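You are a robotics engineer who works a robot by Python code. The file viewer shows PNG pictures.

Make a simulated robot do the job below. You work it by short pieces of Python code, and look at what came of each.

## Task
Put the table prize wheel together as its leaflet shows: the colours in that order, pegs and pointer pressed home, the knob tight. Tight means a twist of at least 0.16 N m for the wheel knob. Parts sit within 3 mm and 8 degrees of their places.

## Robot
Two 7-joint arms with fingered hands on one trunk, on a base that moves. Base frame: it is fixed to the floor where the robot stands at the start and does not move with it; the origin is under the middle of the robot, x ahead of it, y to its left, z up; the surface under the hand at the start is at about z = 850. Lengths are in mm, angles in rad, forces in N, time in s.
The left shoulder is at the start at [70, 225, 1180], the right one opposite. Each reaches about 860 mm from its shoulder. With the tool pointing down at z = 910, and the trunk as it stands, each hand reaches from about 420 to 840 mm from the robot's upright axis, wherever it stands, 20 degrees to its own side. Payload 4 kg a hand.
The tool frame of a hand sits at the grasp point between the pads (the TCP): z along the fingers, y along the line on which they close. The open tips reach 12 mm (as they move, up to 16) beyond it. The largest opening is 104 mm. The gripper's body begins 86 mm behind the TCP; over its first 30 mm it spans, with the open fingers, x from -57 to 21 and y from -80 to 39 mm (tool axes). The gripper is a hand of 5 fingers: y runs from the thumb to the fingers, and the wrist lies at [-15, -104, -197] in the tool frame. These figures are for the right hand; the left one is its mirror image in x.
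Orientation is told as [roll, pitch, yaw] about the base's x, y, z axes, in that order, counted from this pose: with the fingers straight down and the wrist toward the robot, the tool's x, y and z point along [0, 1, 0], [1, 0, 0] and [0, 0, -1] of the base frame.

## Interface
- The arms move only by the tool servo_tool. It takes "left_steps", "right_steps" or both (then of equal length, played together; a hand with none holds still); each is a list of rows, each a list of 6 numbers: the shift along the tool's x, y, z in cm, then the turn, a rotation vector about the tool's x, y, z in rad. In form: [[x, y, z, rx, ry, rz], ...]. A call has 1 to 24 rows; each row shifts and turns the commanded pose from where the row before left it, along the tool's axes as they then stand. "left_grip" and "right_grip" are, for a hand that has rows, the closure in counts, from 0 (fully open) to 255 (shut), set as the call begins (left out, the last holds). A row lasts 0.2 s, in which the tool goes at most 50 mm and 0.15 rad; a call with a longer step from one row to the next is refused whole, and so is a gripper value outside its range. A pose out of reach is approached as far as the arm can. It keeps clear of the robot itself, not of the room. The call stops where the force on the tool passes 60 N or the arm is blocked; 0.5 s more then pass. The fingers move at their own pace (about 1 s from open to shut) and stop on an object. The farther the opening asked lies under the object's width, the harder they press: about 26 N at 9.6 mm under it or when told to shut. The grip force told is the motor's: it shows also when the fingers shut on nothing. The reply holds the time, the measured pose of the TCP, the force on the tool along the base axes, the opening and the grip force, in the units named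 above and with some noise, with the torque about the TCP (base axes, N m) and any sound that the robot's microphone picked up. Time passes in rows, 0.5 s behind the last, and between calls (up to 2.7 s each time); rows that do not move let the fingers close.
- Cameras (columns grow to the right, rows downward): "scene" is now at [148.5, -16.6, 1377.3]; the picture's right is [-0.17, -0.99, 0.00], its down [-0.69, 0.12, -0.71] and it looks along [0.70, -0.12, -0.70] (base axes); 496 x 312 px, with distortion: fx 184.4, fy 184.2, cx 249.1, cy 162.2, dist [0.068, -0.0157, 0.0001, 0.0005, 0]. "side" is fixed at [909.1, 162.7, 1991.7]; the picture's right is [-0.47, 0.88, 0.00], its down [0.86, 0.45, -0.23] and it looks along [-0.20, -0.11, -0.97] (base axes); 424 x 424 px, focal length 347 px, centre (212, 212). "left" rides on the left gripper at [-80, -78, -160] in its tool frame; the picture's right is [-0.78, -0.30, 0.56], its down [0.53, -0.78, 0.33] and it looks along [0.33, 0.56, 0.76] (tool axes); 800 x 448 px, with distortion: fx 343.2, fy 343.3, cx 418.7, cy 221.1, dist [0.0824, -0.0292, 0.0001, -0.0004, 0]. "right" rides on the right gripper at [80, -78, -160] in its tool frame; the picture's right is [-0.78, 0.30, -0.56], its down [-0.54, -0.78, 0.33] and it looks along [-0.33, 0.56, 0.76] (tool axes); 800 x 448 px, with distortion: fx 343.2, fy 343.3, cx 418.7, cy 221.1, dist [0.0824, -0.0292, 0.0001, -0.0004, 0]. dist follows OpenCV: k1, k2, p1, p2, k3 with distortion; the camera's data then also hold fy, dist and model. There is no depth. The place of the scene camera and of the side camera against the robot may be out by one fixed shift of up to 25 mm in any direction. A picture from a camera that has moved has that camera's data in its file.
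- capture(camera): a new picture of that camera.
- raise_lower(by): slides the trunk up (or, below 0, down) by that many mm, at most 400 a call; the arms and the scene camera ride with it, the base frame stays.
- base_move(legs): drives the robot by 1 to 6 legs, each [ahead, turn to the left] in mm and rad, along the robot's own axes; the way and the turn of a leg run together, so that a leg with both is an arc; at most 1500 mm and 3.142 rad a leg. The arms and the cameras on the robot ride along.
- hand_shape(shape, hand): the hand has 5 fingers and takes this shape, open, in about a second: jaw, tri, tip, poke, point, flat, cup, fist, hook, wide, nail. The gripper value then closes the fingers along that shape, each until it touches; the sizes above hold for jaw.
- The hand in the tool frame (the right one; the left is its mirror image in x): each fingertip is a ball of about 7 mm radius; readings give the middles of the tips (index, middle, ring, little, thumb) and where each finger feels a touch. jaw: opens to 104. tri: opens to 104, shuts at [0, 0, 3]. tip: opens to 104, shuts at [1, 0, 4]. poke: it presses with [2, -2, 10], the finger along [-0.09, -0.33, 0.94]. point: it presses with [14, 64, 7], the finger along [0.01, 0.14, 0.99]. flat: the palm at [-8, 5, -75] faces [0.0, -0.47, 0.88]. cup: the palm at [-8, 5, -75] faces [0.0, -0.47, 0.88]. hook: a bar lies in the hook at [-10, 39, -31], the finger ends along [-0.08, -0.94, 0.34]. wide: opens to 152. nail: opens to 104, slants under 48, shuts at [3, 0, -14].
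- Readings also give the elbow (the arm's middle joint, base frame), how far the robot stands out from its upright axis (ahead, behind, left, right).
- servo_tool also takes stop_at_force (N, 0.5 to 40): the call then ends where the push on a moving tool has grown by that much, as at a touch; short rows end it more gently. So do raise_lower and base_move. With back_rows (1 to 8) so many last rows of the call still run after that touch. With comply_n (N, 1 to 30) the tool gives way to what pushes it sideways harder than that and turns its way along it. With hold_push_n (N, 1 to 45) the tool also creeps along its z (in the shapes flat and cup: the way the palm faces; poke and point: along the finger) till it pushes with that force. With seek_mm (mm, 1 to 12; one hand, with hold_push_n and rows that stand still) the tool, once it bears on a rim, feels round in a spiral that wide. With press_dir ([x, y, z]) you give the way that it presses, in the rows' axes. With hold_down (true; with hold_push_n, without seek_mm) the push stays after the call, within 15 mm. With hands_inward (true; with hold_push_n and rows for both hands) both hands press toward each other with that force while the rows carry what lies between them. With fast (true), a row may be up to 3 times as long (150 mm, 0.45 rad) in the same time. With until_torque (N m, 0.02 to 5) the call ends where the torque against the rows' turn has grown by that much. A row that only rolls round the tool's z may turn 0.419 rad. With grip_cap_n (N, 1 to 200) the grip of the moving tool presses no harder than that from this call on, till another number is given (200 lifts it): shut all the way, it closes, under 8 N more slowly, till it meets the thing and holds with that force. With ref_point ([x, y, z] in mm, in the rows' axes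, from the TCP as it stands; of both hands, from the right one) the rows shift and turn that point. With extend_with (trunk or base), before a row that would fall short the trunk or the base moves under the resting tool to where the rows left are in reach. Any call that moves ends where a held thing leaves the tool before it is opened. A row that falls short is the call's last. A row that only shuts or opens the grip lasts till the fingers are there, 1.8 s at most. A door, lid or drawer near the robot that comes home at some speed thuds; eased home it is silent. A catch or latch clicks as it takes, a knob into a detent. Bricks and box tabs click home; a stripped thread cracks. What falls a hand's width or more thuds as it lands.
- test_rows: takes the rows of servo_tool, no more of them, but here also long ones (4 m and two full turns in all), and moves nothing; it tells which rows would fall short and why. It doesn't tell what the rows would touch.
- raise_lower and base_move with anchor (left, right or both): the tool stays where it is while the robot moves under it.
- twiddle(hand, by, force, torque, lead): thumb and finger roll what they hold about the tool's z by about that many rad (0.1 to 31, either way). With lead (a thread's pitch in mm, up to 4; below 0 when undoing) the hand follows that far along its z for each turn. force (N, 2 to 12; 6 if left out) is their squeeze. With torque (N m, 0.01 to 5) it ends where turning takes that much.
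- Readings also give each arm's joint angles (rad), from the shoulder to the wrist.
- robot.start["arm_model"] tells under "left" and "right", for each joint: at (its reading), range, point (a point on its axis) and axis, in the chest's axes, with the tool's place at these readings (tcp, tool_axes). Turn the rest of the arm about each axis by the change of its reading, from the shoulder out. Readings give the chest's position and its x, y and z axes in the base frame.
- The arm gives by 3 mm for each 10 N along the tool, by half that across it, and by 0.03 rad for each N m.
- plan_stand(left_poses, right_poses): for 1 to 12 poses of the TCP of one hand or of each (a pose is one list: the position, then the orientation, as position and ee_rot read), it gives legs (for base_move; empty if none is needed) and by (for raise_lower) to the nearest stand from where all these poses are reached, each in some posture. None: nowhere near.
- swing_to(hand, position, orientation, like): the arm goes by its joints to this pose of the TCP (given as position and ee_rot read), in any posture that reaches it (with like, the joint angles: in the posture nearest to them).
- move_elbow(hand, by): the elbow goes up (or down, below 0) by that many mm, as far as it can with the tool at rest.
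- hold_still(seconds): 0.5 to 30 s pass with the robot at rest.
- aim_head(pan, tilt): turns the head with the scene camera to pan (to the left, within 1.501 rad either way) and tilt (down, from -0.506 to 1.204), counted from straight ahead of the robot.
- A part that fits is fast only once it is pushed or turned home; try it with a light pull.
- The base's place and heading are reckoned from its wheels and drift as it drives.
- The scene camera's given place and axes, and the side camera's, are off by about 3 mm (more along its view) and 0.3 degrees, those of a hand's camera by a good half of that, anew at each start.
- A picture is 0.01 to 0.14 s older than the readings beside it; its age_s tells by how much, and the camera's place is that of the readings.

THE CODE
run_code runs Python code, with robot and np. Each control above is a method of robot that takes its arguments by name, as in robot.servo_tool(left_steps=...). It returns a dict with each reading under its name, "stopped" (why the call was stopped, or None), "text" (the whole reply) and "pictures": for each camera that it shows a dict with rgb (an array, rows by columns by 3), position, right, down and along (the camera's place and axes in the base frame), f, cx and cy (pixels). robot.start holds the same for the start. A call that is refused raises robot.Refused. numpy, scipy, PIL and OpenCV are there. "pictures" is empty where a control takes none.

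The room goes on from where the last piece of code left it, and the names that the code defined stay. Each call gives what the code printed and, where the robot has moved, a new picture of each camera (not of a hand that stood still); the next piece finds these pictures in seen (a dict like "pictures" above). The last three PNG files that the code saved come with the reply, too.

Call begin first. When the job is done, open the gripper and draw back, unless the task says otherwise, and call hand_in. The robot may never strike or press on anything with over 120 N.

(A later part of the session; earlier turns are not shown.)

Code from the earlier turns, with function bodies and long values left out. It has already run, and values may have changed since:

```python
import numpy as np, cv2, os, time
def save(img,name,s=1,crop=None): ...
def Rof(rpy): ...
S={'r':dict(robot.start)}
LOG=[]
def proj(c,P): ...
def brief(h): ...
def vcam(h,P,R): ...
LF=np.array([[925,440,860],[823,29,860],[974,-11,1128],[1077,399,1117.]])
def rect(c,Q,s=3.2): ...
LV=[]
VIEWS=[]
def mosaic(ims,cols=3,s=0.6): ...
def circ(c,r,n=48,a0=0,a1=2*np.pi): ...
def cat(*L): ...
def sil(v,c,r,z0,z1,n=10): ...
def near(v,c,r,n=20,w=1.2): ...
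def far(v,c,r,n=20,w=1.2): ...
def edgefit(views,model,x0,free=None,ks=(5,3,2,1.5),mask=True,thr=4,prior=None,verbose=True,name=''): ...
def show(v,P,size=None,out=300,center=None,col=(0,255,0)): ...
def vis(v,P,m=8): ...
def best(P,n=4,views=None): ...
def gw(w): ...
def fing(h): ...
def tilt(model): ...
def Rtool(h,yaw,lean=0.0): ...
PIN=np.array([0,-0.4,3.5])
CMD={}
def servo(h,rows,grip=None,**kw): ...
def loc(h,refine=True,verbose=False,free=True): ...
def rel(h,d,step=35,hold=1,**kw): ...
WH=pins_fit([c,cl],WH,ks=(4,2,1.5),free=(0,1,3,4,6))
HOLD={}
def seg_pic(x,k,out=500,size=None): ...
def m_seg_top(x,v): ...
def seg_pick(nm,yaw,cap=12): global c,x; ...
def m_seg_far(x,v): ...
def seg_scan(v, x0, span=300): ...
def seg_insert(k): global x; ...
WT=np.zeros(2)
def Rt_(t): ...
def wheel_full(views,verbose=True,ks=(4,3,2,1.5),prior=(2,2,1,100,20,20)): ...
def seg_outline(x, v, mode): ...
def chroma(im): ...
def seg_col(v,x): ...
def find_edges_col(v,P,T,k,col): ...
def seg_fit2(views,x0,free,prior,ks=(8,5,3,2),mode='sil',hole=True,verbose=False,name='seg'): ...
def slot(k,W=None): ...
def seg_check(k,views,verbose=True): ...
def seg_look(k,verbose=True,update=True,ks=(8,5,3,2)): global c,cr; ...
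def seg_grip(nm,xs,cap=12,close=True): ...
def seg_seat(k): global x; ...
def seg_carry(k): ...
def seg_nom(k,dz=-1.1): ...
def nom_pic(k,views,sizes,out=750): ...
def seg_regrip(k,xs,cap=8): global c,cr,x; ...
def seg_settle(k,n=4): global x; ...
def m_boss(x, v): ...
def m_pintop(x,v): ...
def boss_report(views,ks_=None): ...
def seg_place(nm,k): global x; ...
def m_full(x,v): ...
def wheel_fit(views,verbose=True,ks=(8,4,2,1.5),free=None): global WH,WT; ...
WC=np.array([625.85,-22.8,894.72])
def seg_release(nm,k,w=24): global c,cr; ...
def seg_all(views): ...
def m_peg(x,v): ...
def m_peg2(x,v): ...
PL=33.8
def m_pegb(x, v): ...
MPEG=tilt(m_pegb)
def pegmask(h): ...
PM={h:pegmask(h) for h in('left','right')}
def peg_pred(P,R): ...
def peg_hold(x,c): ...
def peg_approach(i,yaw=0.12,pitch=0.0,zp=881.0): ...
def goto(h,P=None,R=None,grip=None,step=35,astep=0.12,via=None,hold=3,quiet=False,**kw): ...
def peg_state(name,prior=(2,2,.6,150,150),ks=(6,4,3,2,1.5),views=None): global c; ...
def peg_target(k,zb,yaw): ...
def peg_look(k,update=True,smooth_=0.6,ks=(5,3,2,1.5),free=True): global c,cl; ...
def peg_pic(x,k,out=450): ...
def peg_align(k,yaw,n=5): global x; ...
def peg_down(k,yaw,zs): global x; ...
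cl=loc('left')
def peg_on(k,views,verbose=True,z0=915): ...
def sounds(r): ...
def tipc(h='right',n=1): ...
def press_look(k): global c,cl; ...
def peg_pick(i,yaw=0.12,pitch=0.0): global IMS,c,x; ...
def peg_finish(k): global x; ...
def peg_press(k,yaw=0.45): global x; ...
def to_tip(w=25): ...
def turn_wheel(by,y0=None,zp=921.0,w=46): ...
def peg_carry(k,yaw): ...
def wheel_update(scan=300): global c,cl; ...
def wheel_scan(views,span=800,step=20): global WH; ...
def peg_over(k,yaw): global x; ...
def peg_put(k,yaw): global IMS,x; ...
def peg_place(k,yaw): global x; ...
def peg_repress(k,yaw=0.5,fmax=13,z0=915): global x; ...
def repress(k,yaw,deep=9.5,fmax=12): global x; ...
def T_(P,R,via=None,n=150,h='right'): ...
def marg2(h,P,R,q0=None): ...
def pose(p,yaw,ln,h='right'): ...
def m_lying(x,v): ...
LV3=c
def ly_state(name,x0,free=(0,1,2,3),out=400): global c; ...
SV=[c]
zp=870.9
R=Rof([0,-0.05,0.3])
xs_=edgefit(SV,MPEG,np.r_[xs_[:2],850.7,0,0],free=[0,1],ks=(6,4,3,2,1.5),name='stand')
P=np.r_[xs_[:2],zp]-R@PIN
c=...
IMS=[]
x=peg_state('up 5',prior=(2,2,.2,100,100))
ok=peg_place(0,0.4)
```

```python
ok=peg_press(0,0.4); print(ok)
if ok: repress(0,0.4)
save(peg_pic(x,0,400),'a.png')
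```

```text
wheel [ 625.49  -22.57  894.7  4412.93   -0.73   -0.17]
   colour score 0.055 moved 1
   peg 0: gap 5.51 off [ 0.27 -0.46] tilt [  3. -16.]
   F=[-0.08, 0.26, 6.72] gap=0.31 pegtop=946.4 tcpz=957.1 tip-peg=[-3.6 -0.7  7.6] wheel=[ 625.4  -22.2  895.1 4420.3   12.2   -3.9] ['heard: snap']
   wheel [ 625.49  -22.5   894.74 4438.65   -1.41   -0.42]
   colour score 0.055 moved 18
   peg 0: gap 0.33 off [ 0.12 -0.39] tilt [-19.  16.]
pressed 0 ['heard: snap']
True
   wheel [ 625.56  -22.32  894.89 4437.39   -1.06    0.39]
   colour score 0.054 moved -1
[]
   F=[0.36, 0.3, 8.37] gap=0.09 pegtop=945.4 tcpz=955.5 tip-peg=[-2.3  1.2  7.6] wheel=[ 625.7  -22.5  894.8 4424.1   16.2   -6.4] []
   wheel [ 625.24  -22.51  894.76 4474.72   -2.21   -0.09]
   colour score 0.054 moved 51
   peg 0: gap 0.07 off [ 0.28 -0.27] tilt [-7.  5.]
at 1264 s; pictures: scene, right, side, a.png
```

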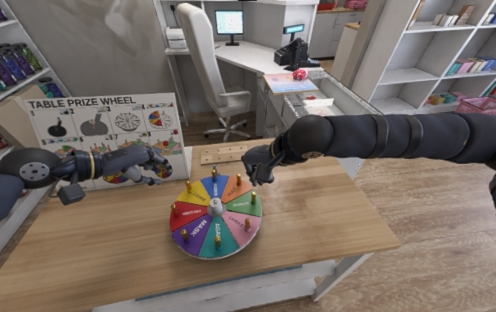

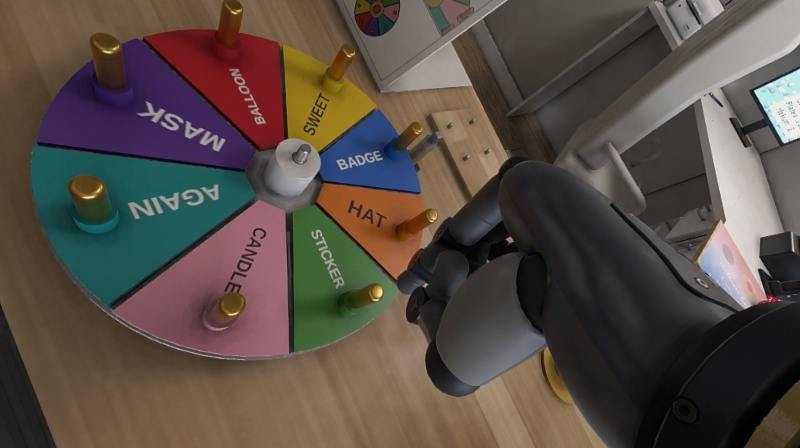

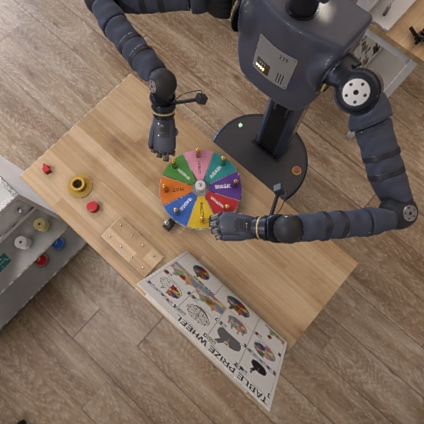

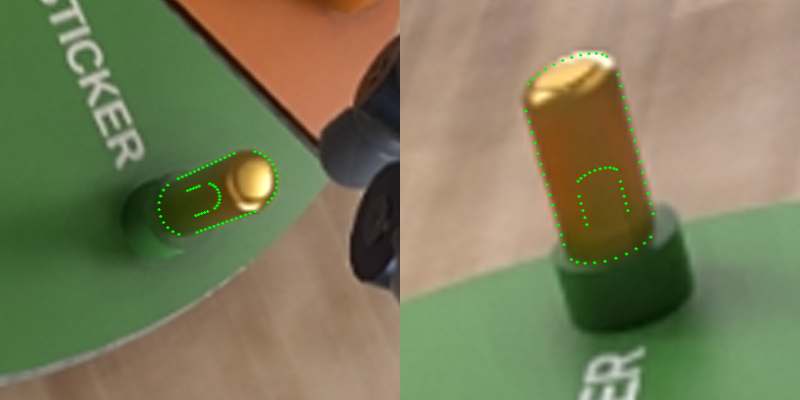

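```python
tgt_ph=2*np.pi-0.255
turn_wheel(min(1.57,tgt_ph-WH[3]/1000)); wheel_update()
CV=[c,cl]
for P_,rpy in (([620,-130,1010],[0,0,0.5]),([720,-130,1010],[0,0,0.9]),([560,-170,1000],[0.3,0,0.3]),([680,-210,960],[0.5,0,0.5])):
    goto('right',P_,rpy,quiet=True); v=loc('right'); v['mask']=PM['right']; CV.append(v)
save(mosaic([v['rgb'] for v in CV],2,0.9),'a.png')
```

```text
r p=[628.1 -20.5 922.9] rpy=[-0.002, 0.001, -0.281] F=[-0.8  0.6  0.1] T=[-0.01  0.02 -0.01] w=25.8 gf=6.8 stop=None
r p=[624.9 -21.  923.8] rpy=[0.001, -0.004, 1.274] F=[0.  0.2 0.3] T=[ 0.04 -0.02 -0.03] w=24.8 gf=7.4 stop=None
   wheel [ 625.87  -22.4   894.81 5979.99   -1.38   -1.52]
   colour score 0.048 moved -48
   wheel [ 625.84  -22.43  894.87 5979.91   -1.39   -1.42]
   colour score 0.048 moved 0
at 1293 s; pictures: scene, right, side, a.png
```

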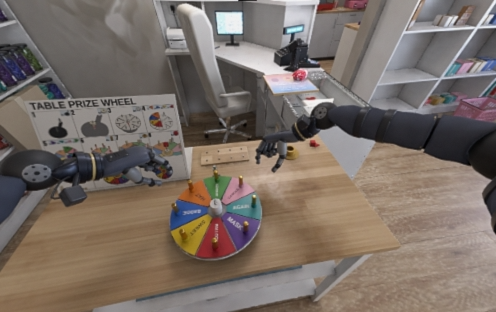

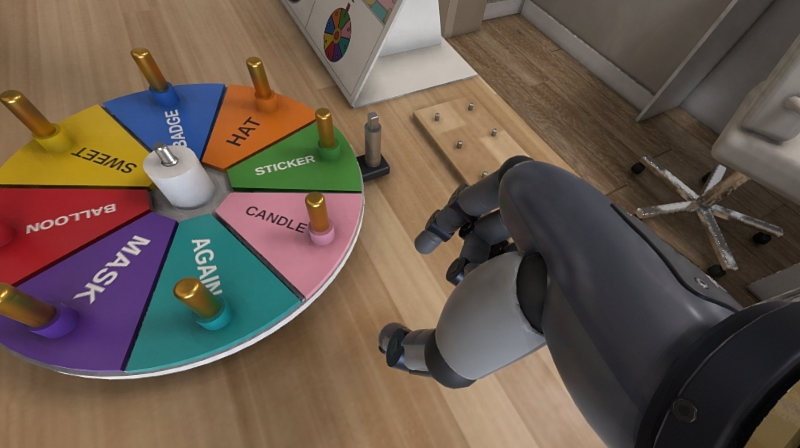

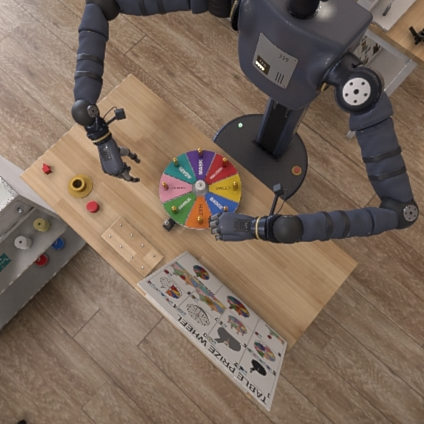

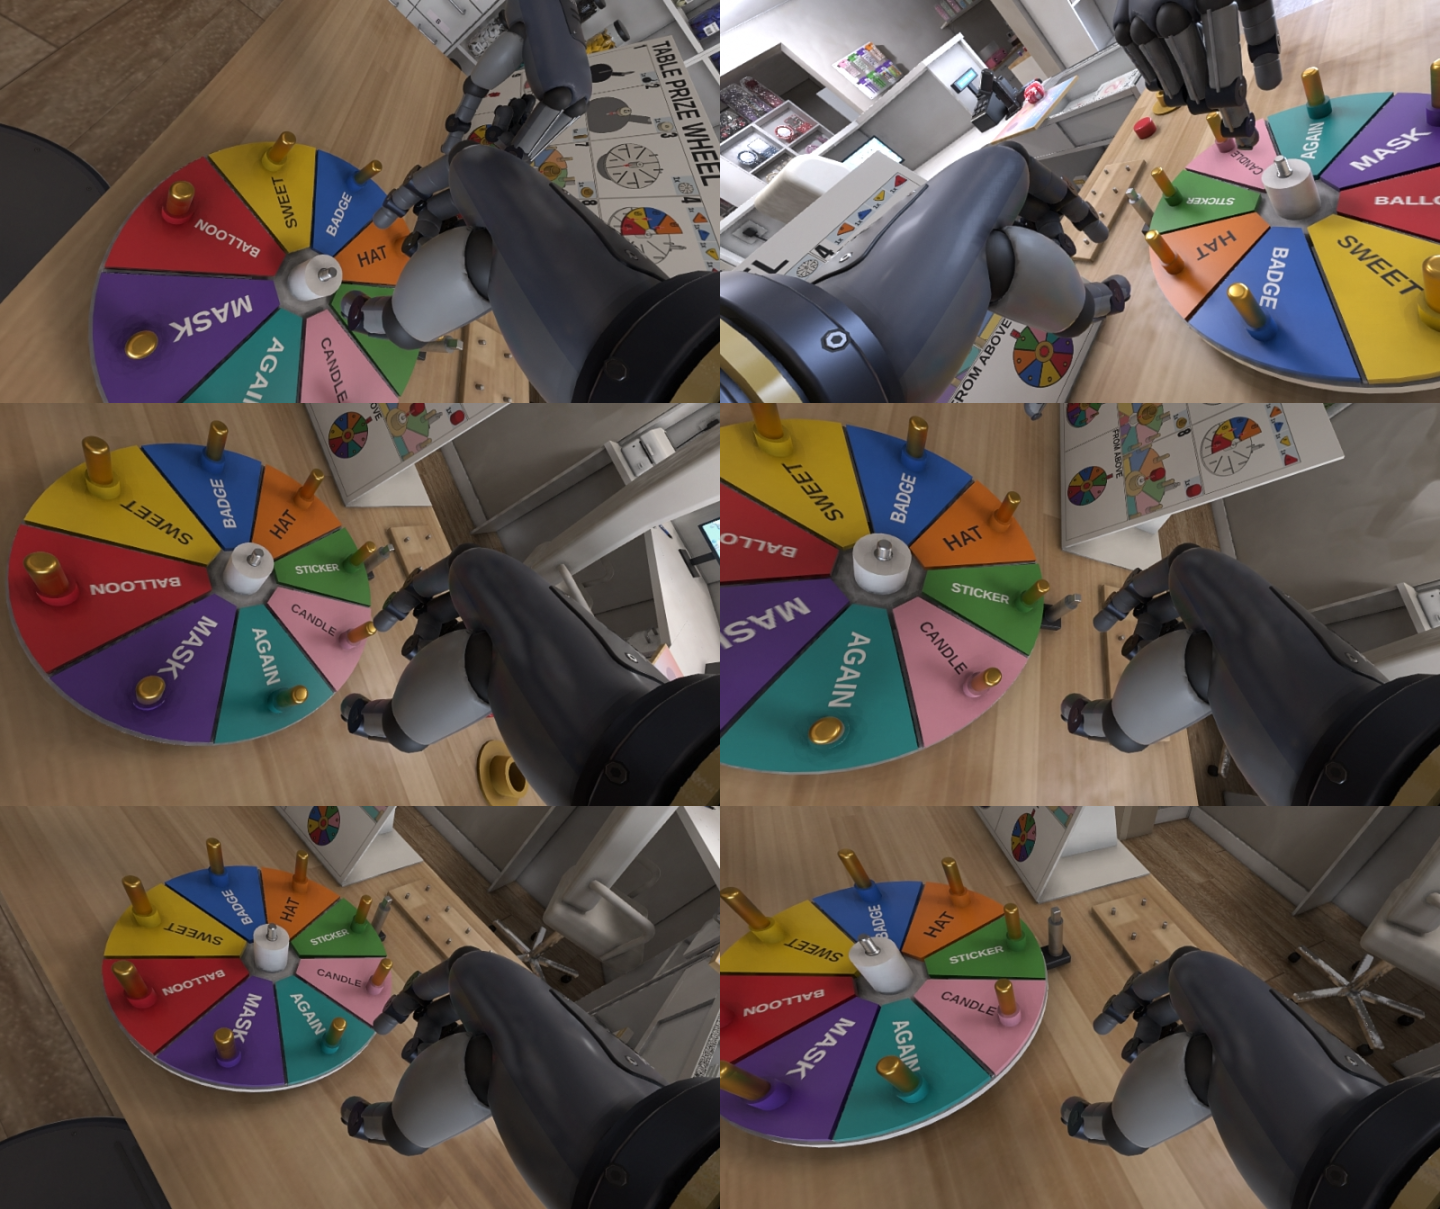

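```python
WC[:2]=[625.75,-22.5]
wheel_fit(CV); 
def m_pegtop(x,v):  # x = bottom centre, sides and the far top rim only
    return cat(sil(v,x[:2],6.33,x[2]+6,x[2]+PL-4,10),far(v,[x[0],x[1],x[2]+PL-1],5.75,12,1.1))
for k in range(8):
    p,a=slot(k); vs=[v for v in CV if vis(v,p+[0,0,50],14)]
    x=edgefit(vs,m_pegtop,p+[0,0,19.2],ks=(3,2,1.5),verbose=False); x2=peg_on(k,vs,verbose=False,z0=p[2]+19.2)
    print(k,len(vs),(x-p-[0,0,18.6]).round(2),round(x2[2]-p[2]-18.6,2),x2[3:].round(0))
try: seg_all(CV)
except Exception as e: print(e)
print(LF if not isinstance(LF,dict) else LF.keys(), type(LV), len(LV))
```

```text
wheel [ 625.84  -22.54  894.91 5980.34   -1.45   -1.13]
0 5 [-0.03  0.46 -0.19] -0.15 [ 0. -6.]
1 5 [-0.29  0.39 -0.06] 0.06 [  0. -14.]
2 6 [-0.24  0.2   0.1 ] 0.07 [5. 3.]
3 3 [-0.21 -0.1   0.25] 0.38 [-93.  44.]
4 3 [ 0.01 -1.94  4.23] 0.16 [-102.   18.]
5 3 [ 0.19 -0.19  1.05] 0.84 [4. 3.]
6 5 [ 0.14  0.7  -0.93] -0.34 [-23.  -0.]
7 5 [ 0.09  0.27 -0.1 ] 0.18 [-4.  5.]
0 green views 5 boss [ 0.45 -0.24 18.65] plate 18.8 dtilt [ 1. 13.] dyaw -13 0.25
1 orange views 5 boss [ 0.2   0.06 18.86] plate 18.64 dtilt [1. 5.] dyaw -8 0.12
2 blue views 6 boss [-0.09 -0.   18.99] plate 18.55 dtilt [-1.  0.] dyaw 10 0.13
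3 yellow views 5 boss [ 0.45  0.11 19.04] plate 18.9 dtilt [-3. -1.] dyaw 3 0.17
4 red views 3 boss [ 0.49  0.12 18.93] plate 18.51 dtilt [15. -9.] dyaw 1 0.3
5 purple views 4 boss [ 0.08  0.03 18.38] plate 18.28 dtilt [ -3. -10.] dyaw 2 0.28
6 teal views 5 boss [-0.39 -0.14 18.63] plate 18.47 dtilt [6. 4.] dyaw 5 0.23
7 pink views 5 boss [-0.08 -0.35 18.54] plate 18.6 dtilt [ 2. -6.] dyaw 6 0.2
[[ 925.  440.  860.]
 [ 823.   29.  860.]
 [ 974.  -11. 1128.]
 [1077.  399. 1117.]] <class 'list'> 2
at 1293 s; pictures: none, as the robot has not moved
```

```python
ims=[]
for k in (3,4,5,6):
    p,a=slot(k); x=np.r_[p+[0,0,18.7],WT]
    for v in CV: ims.append(show(v,MPEG(x,v)[0],out=230) if vis(v,p+[0,0,30],5) else np.zeros((230,230,3),np.uint8))
save(mosaic(ims,6,1),'a.png')
v=LV[0]; print(type(v))
im=rect(v,LF); save(im,'b.png'); save(rect(LV[1],LF),'c.png')
```

```text
<class 'dict'>
at 1293 s; pictures: a.png, b.png, c.png
```

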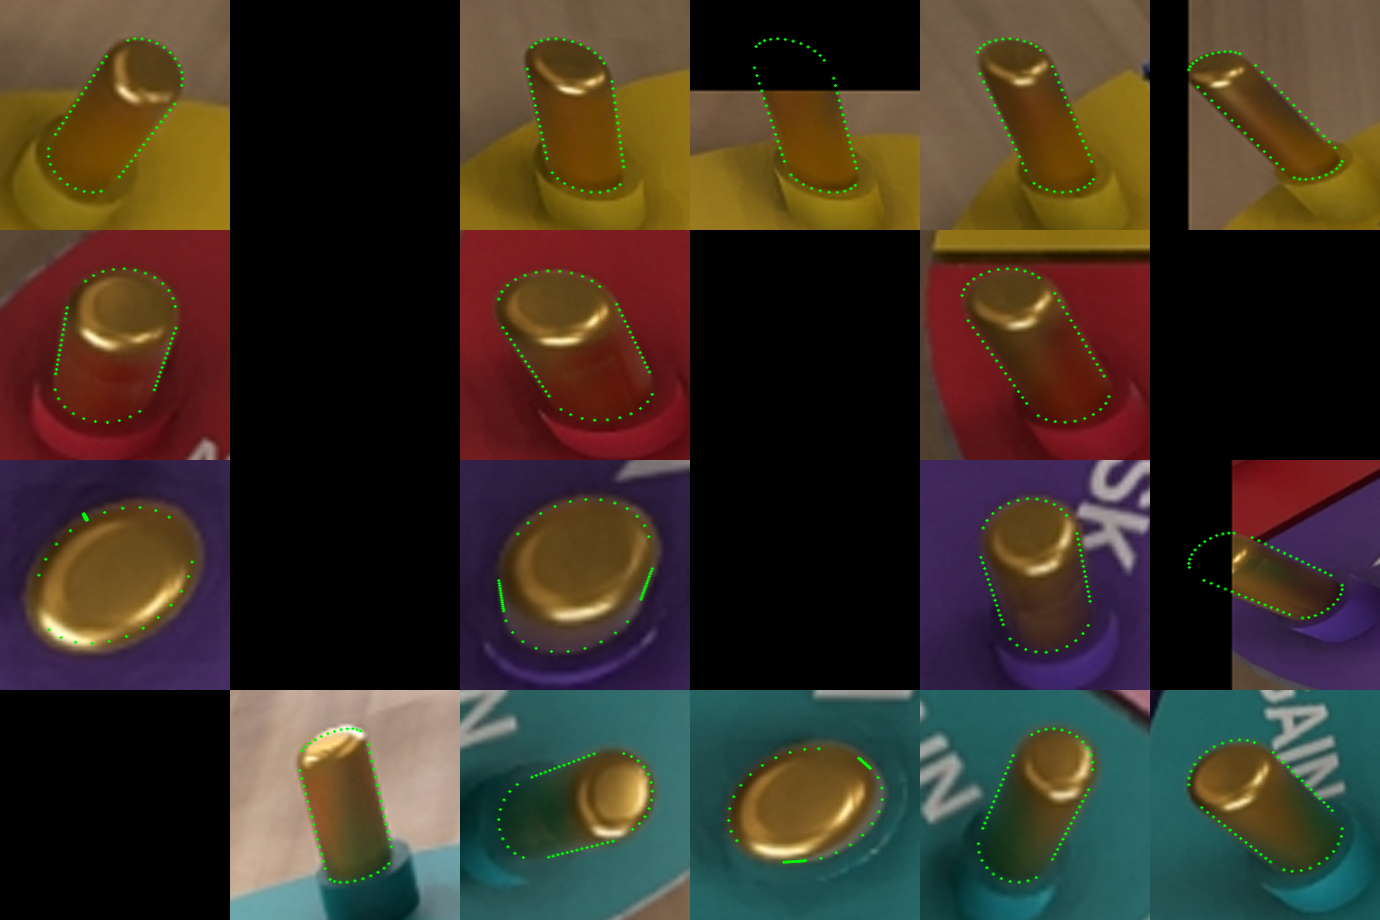

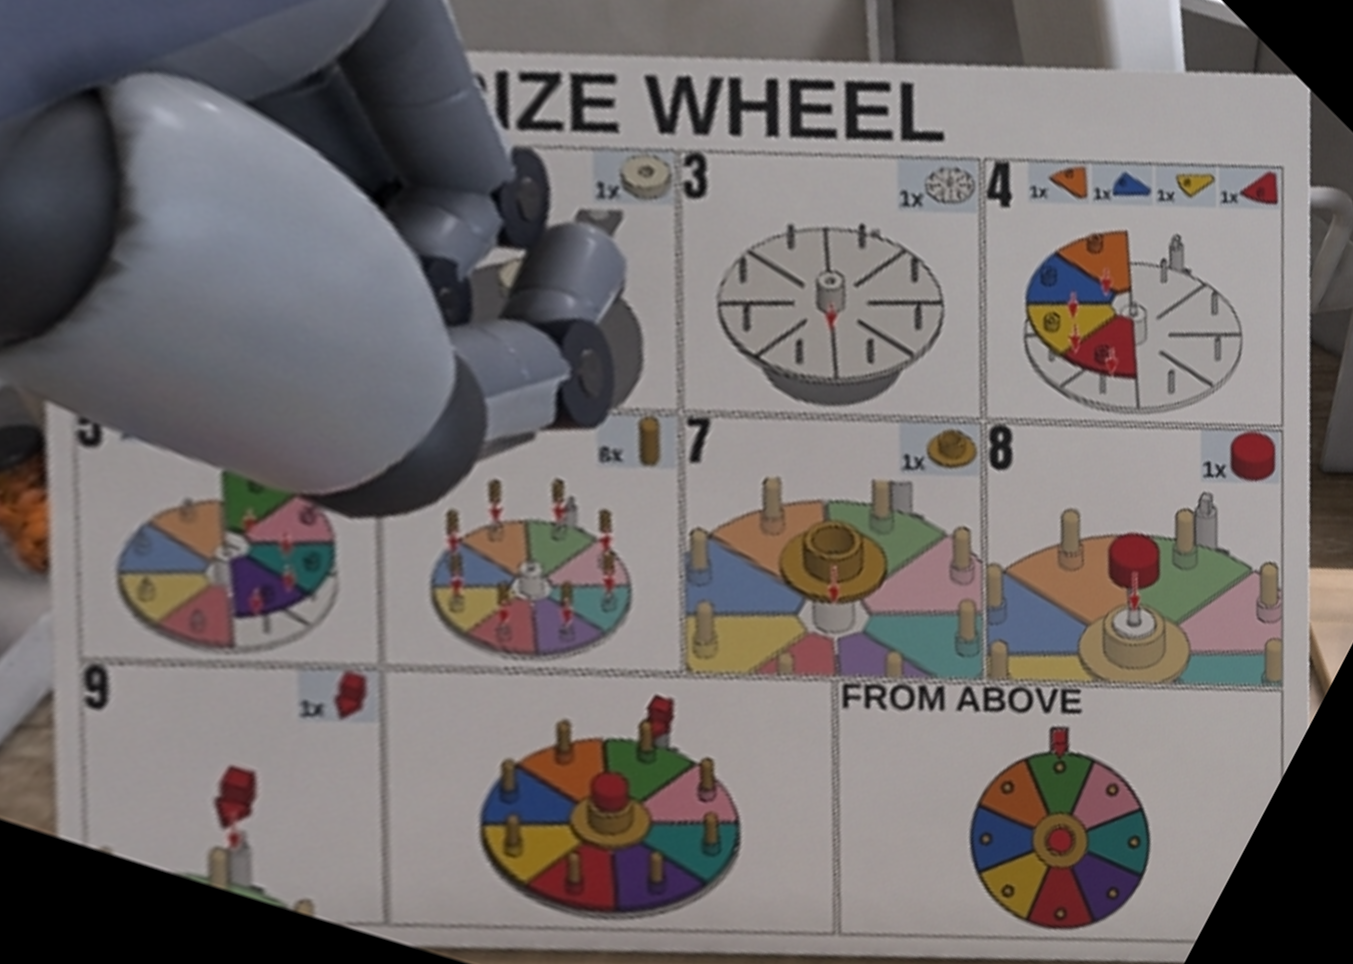

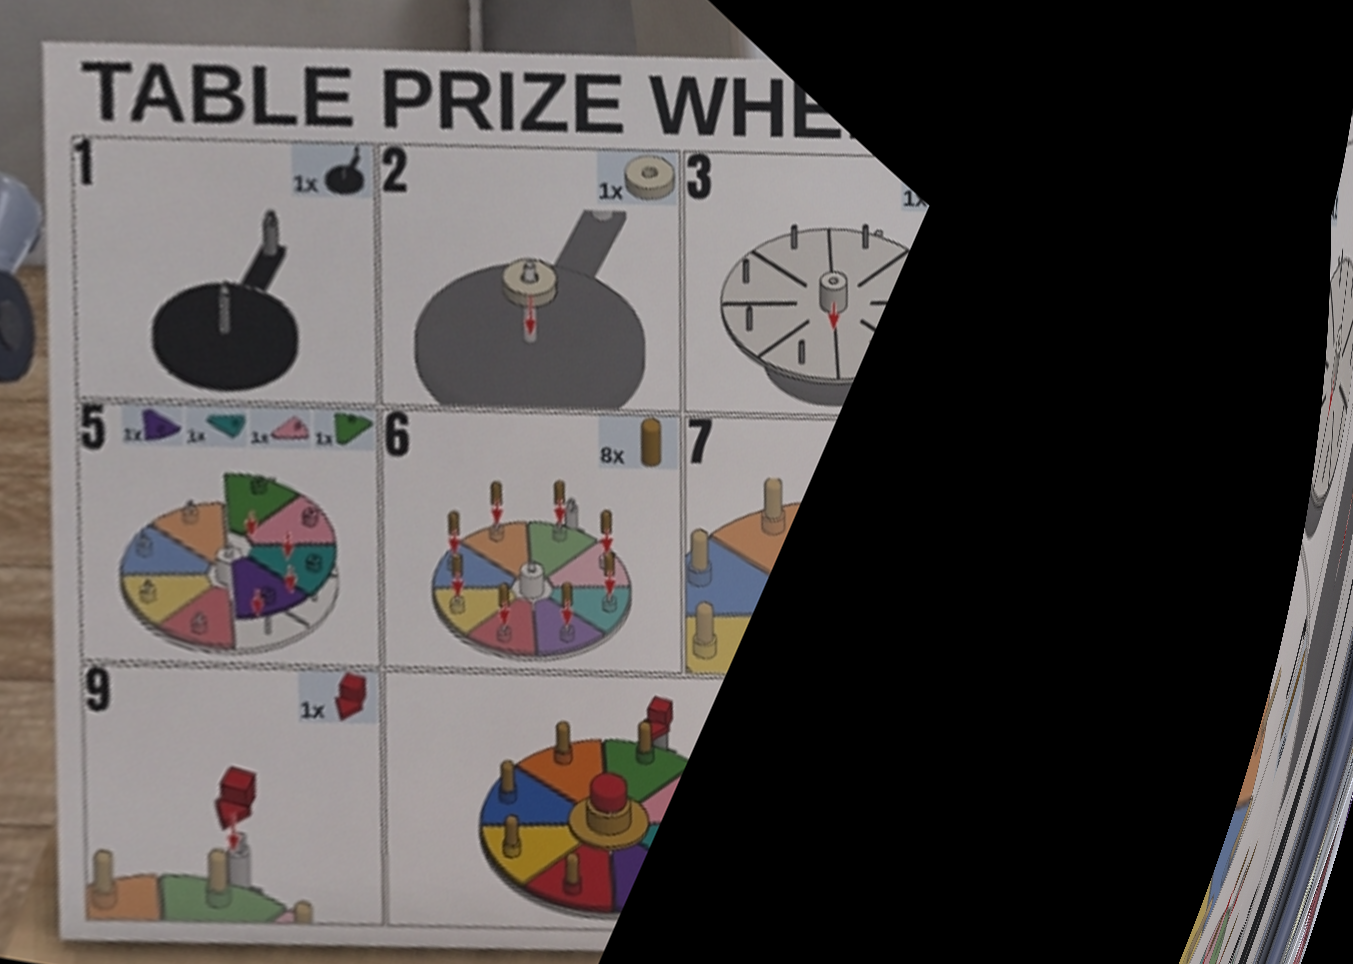

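```python
PV=[]
plist=(([800,-340,950],[0,0,0.2]),([796,-394,935],[0,0,-0.3]),([790,-490,930],[0,-0.15,-0.3]),([770,-540,925],[0,-0.15,-0.9]),([750,-560,915],[0.35,-0.15,-0.2]))
prev=[]
for P_,rpy in plist:
    t=T_(P_,Rof(rpy)); print(P_,t)
    if t!='ok': continue
    goto('right',P_,rpy,quiet=True); v=loc('right',verbose=True); v['mask']=PM['right']; PV.append(v)
save(mosaic([v['rgb'] for v in PV],2,0.9),'a.png')
```

```text
[800, -340, 950] ok
r loc [ 798.76 -339.07  953.46] [-0.0033, -0.0017, 0.2013] d [-0.51  0.8   0.18] n 96 sd [0.11 0.14 0.24]
[796, -394, 935] ok
r loc [ 795.16 -394.67  933.65] [0.0001, 0.0016, -0.3056] d [-0.25 -0.23 -0.04] n 88 sd [0.25 0.22 0.29]
[790, -490, 930] ok
r loc [ 789.39 -494.61  931.21] [-0.0013, -0.1514, -0.2962] d [0.21 0.17 0.19] n 81 sd [0.23 0.24 0.29]
[770, -540, 925] ok
r loc [ 770.84 -536.16  924.76] [0.0, -0.1534, -0.9015] d [-0.05  0.08  0.06] n 36 sd [0.35 0.32 0.38]
[750, -560, 915] ok
r loc [ 751.19 -560.57  913.98] [0.3506, -0.148, -0.2015] d [-0.04 -0.1   0.1 ] n 37 sd [0.39 0.37 0.35]
at 1303 s; pictures: scene, right, side, a.png
```

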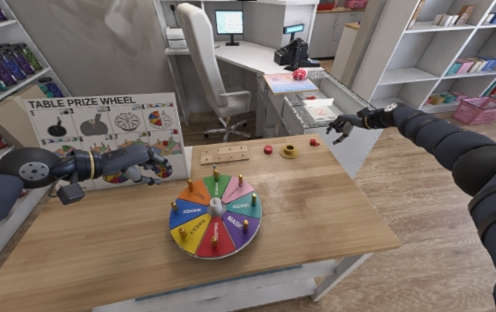

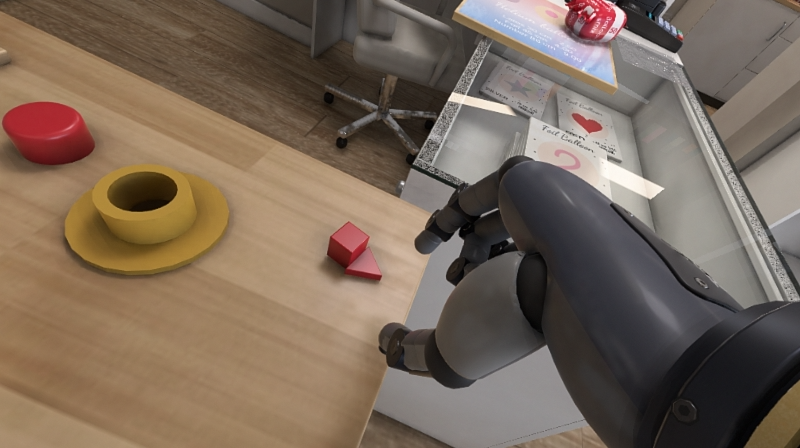

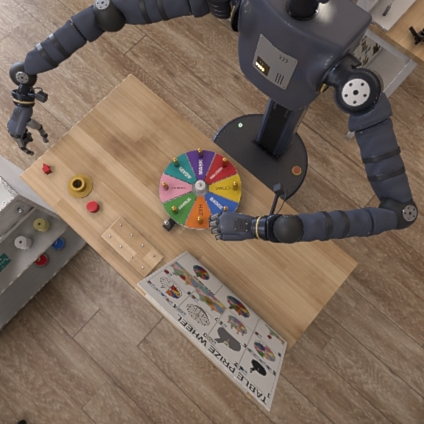

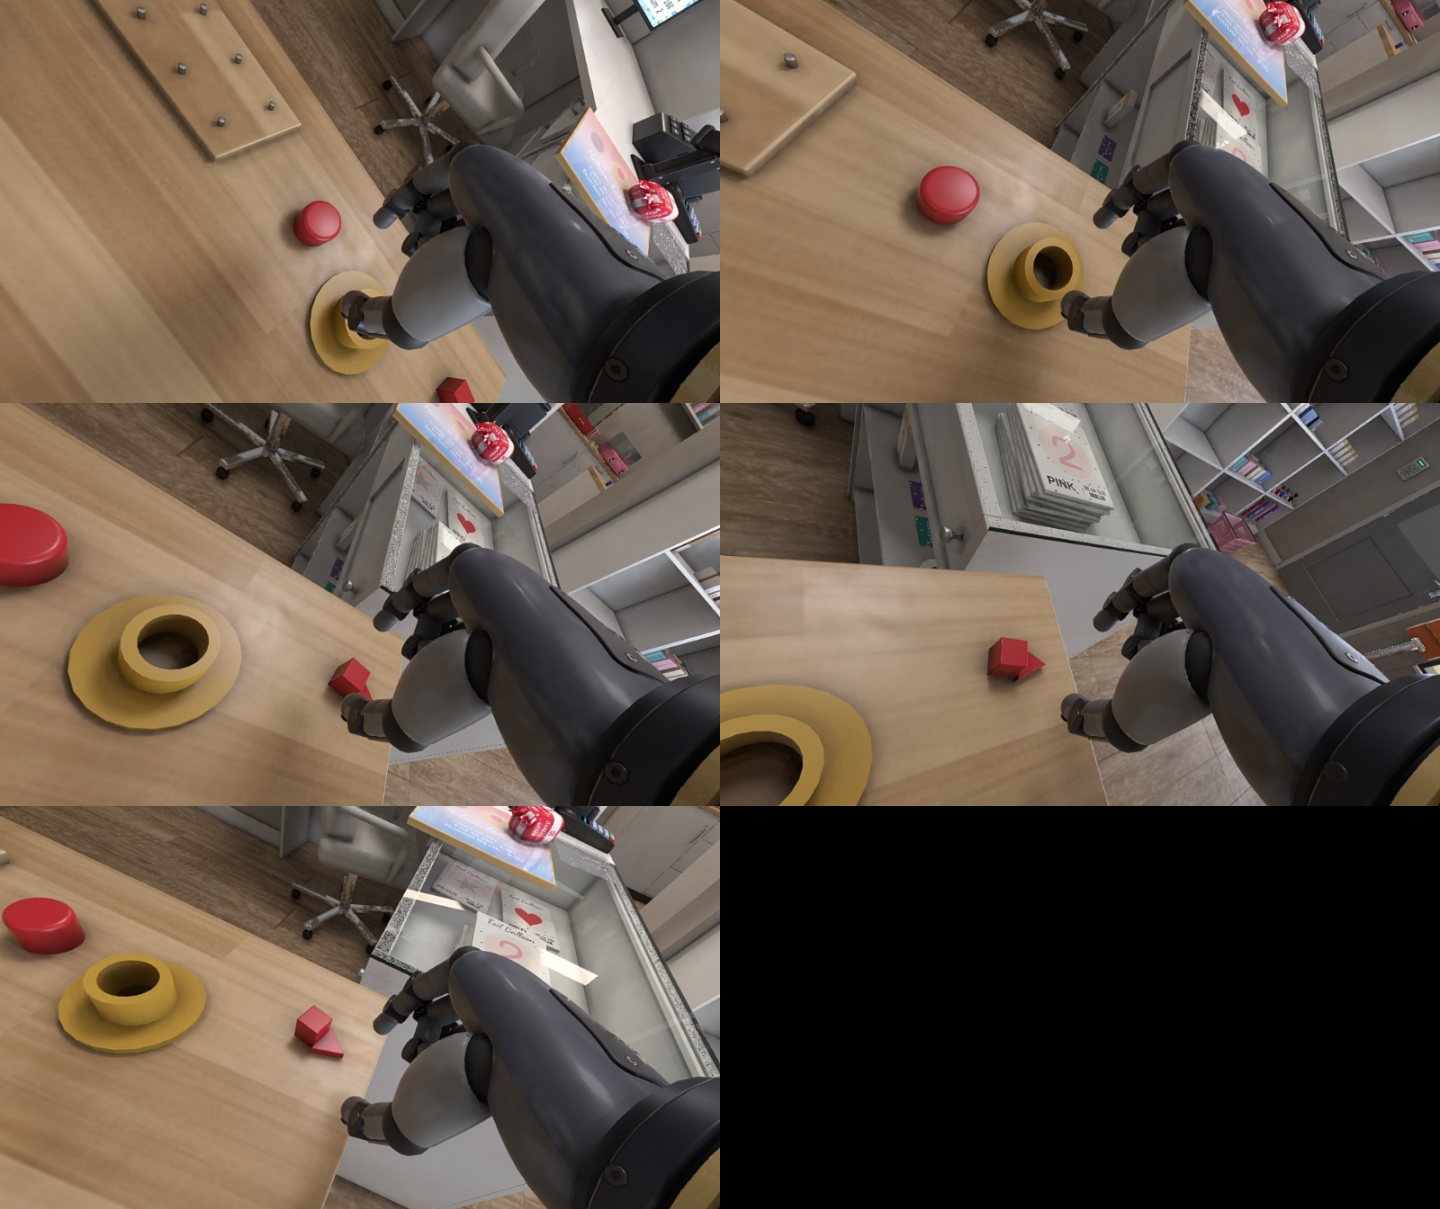

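```python
def m_cap0(x,v):
    # x: bottom centre(3), H, r_in, r_out, R_fl, t_fl
    c0=np.array(x[:3]); H,ri,ro,Rf,tf=x[3:8]
    return cat(circ(c0+[0,0,H],ri,36),circ(c0+[0,0,H],ro,40),near(v,c0+[0,0,tf],Rf,36,2.0),near(v,c0,Rf,14,0.8),near(v,c0+[0,0,tf],ro,10,0.9))
vs=[PV[1],PV[2],PV[4]]+best(np.array([796,-394,870]),3,VIEWS[10:20])
xc=edgefit(vs,m_cap0,[796.2,-394.3,850.7,29.2,16.3,22.3,44,4],free=[0,1,3,4,5,6,7],ks=(6,4,3,2,1.5),name='cap')
def m_knob0(x,v):
    c0=np.array(x[:3]); H,r=x[3:5]
    return cat(sil(v,c0[:2],r,c0[2]+2,c0[2]+H-4,8),near(v,c0,r,20,1.2),far(v,c0+[0,0,H-0.8],r-0.8,20,1.2))
vk=[PV[0],PV[1],PV[4],LV3]
xk=edgefit(vk,m_knob0,[838.6,-314,850.7,22.5,18.5],free=[0,1,3,4],ks=(5,4,3,2,1.5),name='knob')
save(mosaic([show(v,m_cap0(xc,v)[0],out=350) for v in vs[:4]]+[show(v,m_knob0(xk,v)[0],out=350) for v in vk],4,1),'a.png')
save(mosaic([show(v,np.array([[800,-520,860.]]),size=90,out=450,col=None) for v in PV[2:5]],3,1),'b.png')
```

```text
cap [ 796.35 -394.68  850.7    28.46   16.43   22.94   41.85    4.52] views 6 n 778 med 0.17
knob [ 838.71 -314.13  850.7    22.51   19.  ] views 4 n 199 med 0.23
at 1303 s; pictures: a.png, b.png
```

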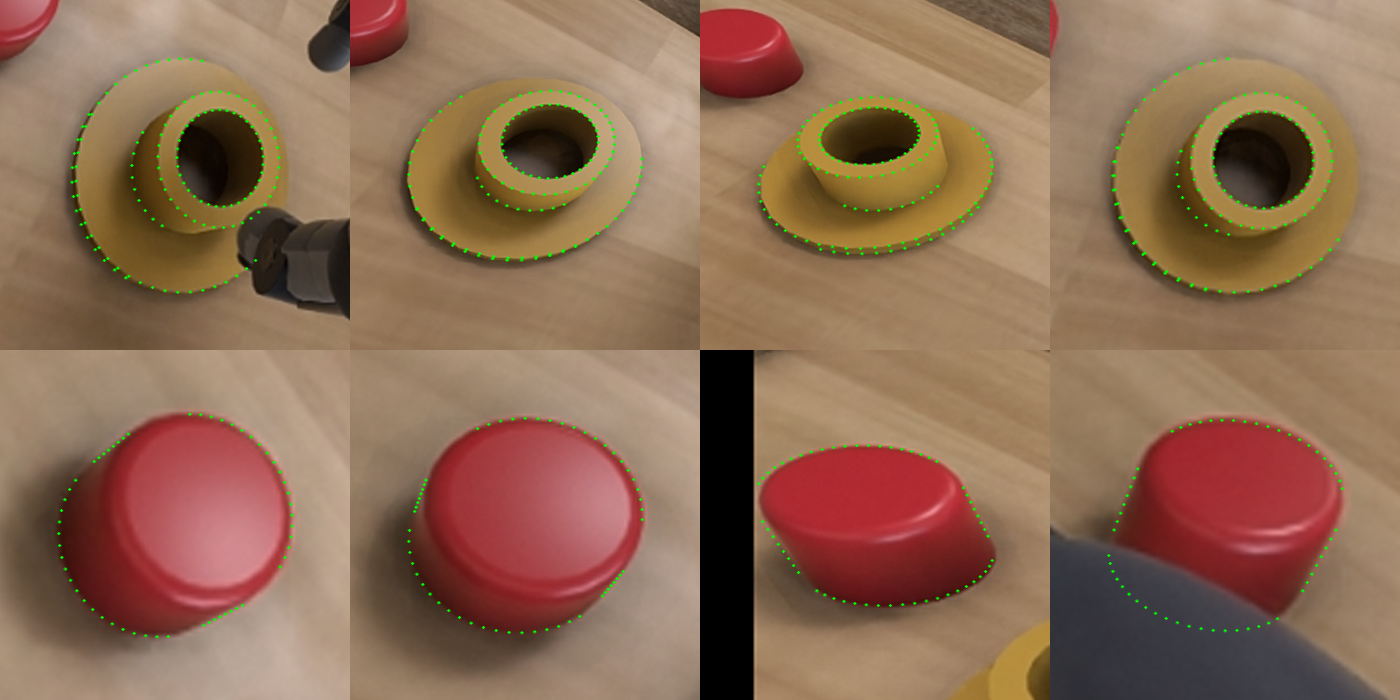

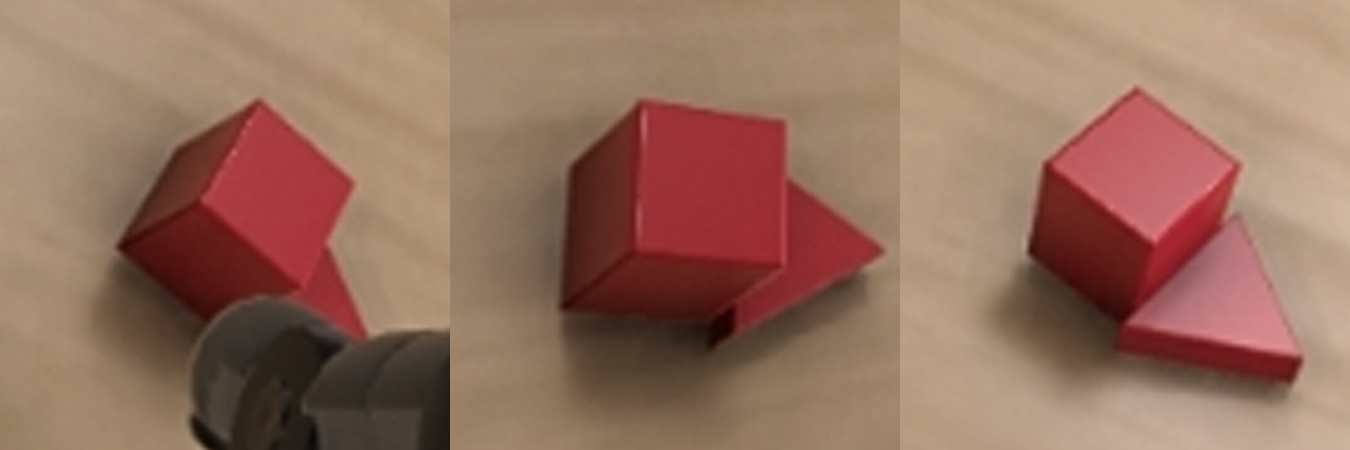

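```python
CAP=xc.copy(); KNOB=xk.copy()
def m_cap1(x,v): return m_cap0(np.r_[x[:3],CAP[3:]],v)
MCAP=tilt(m_cap1)
def widemask(h,w):
    # hand outline for the tip shape at opening w: palm part fixed, fingers from the read tips
    M=np.full((448,800),255,np.uint8)
    P=np.array([(440,300),(470,270),(445,280),(440,262),(440,200),(510,148),(560,160),(640,205),(745,305),(800,290),(800,448),(560,448),(535,370),(470,395),(420,375)])
    cv2.fillPoly(M,[P],0); cv2.fillPoly(M,[np.array([(440,200),(510,148),(560,300),(430,330),(440,262)])],0)
    vc=vcam('right',np.zeros(3),np.eye(3)); ft=np.array(S['r']['right_fingertips'])
    for p,base in ((ft[0],(505,185)),(ft[4],(450,360))):
        u=proj(vc,p)[0]; cv2.line(M,tuple(u.round().astype(int)),base,0,34); cv2.circle(M,tuple(u.round().astype(int)),19,0,-1)
    u=proj(vc,ft[4]+[0,-8,-4])[0]; cv2.circle(M,tuple(u.round().astype(int)),24,0,-1)
    return M
h='right'; ycap=0.0; R=Rof([0,-0.02,ycap]); pinC=np.array([0,-0.6,3.5]); P=np.r_[CAP[:2],870.0]-R@pinC
goto(h,P+[0,0,50],R,grip=gw(62),via=[(np.array([770,-520,960.]),Rof([0,-0.1,-0.2])),(P+[0,0,80],R)],quiet=True); loc(h)
goto(h,P+[0,0,28],R,step=10,hold=1,quiet=True); loc(h)
r=goto(h,P,R,step=4,stop_at_force=2.5,hold=1,quiet=True)
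for j in range(3):
    c=loc(h); c['mask']=widemask(h,62)
    x=edgefit([c],MCAP,[*CAP[:3],0,0],free=[0,1],ks=(4,3,2,1.5),verbose=False); off=c['R'].T@(np.r_[x[:2],870]-c['P'])-pinC; print(x[:2].round(2),off.round(2))
    if (abs(off[0])<0.5 and abs(off[1])<1.0) or j==2: break
    goto(h,CMD[h]['P']+c['R']@(off*[.8,.8,.5]),R,hold=1,quiet=True)
print(brief(h),fing(h))
im=c['rgb'].copy(); im[c['mask']==0]=im[c['mask']==0]//2+np.array([0,0,80],np.uint8); save(im,'b.png'); save(show(c,MCAP(x,c)[0],out=500),'a.png')
```

```text
[ 796.28 -394.47] [0.29 0.54 0.4 ]
r p=[ 796.  -394.6  873.9] rpy=[0.0, -0.026, -0.003] F=[1.  0.1 0. ] T=[ 0.03  0.03 -0.02] w=60.4 gf=0.1 stop=None tips=[[0.1, 37.0, 3.7], [-8.8, -4.5, -46.8], [-25.4, -6.9, -54.9], [-36.1, -8.2, -61.7], [-0.1, -38.6, 3.1]] touch=None
at 1308 s; pictures: scene, right, side, b.png, a.png
```

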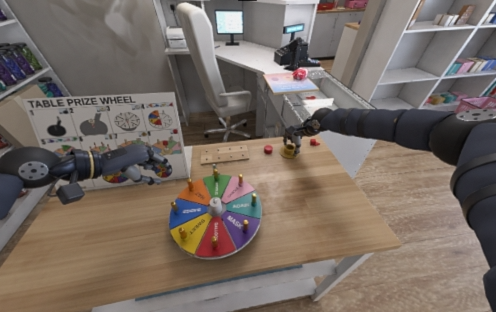

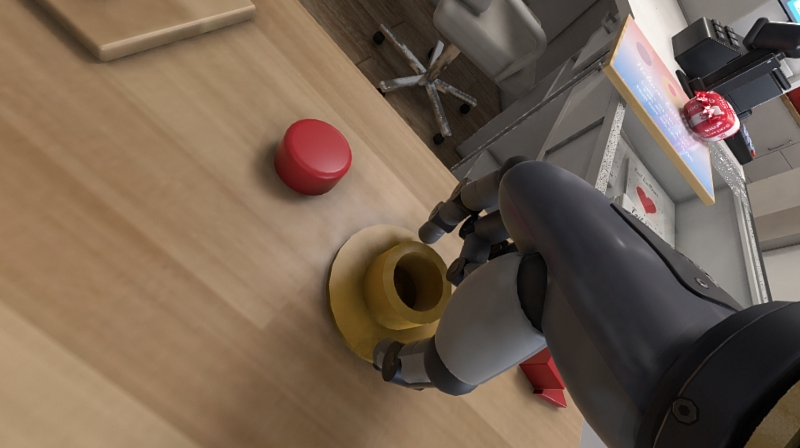

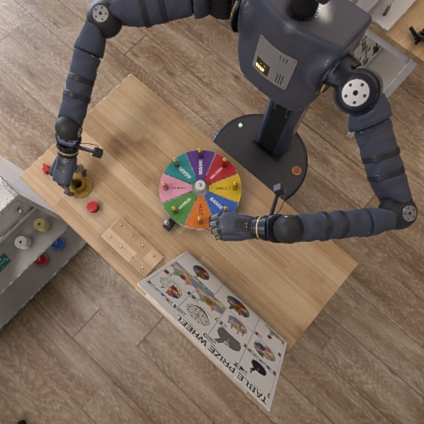

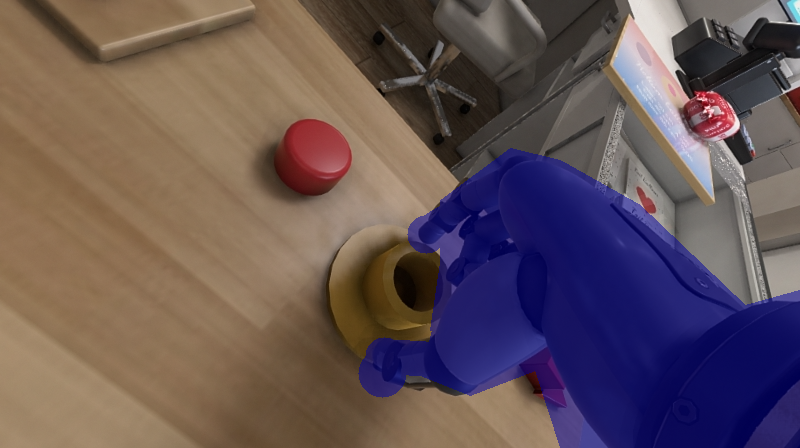

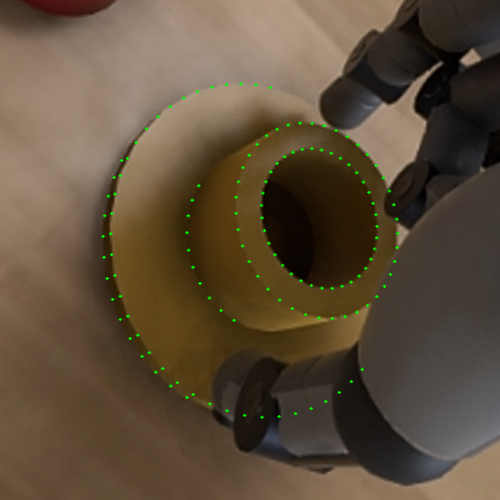

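```python
def obj_state(name,M,prior=(2,2,.6,80,80),ks=(4,3,2,1.5),views=(),upd_=1.0,free=False,size=None):
    global c
    c=loc('right',free=free); c['mask']=widemask('right',0); x0=peg_pred(c['P'],c['R']); x=edgefit([c]+list(views),M,x0,prior=prior,ks=ks,verbose=False)
    if upd_: peg_hold(x0+upd_*(x-x0),c)
    r=LOG[-1]; it=c['R'].T@(x[:3]-c['P'])
    print(name,'bottom',x[:3].round(2),'tilt',x[3:].round(0),'in tool',it.round(2),HOLD['ax'].round(3),'F',r.get('right_mean force',r['right_wrist_force']),'gf',r['right_grip_force'],'touch',(r.get('right_touch') or [0]*5)[::4])
    IMS.append(show(c,M(x,c)[0],out=350,size=size)); return x
peg_hold(x,c); IMS=[]
servo('right',[[0]*6]*6,255,grip_cap_n=8); x=obj_state('gripped',MCAP,prior=(2,2,.2,20,20))
rel('right',[0,0,4],step=2,quiet=True); x=obj_state('up 4',MCAP)
rel('right',[0,0,12],step=4,hold=4,quiet=True); x=obj_state('up 16',MCAP)
save(np.hstack(IMS),'a.png'); print(fing('right'))
```

```text
gripped bottom [ 794.23 -394.59  850.73] tilt [2. 2.] in tool [ 0.25 -2.45 23.12] [-0.004  0.028 -1.   ] F [-0.26, 0.07, 0.0] gf 7.7 touch [[-0.2, 20.7, 3.8], [-1.0, -24.3, 2.6]]
up 4 bottom [ 793.97 -394.59  854.96] tilt [-8. -1.] in tool [ 0.07 -2.39 23.06] [ 0.007  0.025 -1.   ] F [0.2, -0.2, -0.9] gf 7.8 touch [[0.0, 21.1, 4.2], [-1.5, -24.9, 3.3]]
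up 16 bottom [ 795.59 -395.21  867.44] tilt [-11.   2.] in tool [ 0.05 -2.46 23.07] [ 0.008  0.027 -1.   ] F [0.05, 0.16, -0.44] gf 8.6 touch [[-0.4, 20.2, 3.3], [-0.5, -23.4, 2.6]]
tips=[[0.3, 25.2, 4.0], [-8.0, -3.6, -58.8], [-24.5, -4.5, -64.3], [-37.3, -6.2, -70.1], [-0.5, -28.7, 3.4]] touch=[[-0.4, 20.2, 3.3], None, None, None, [-0.5, -23.4, 2.6]]
at 1312 s; pictures: scene, right, side, a.png
```

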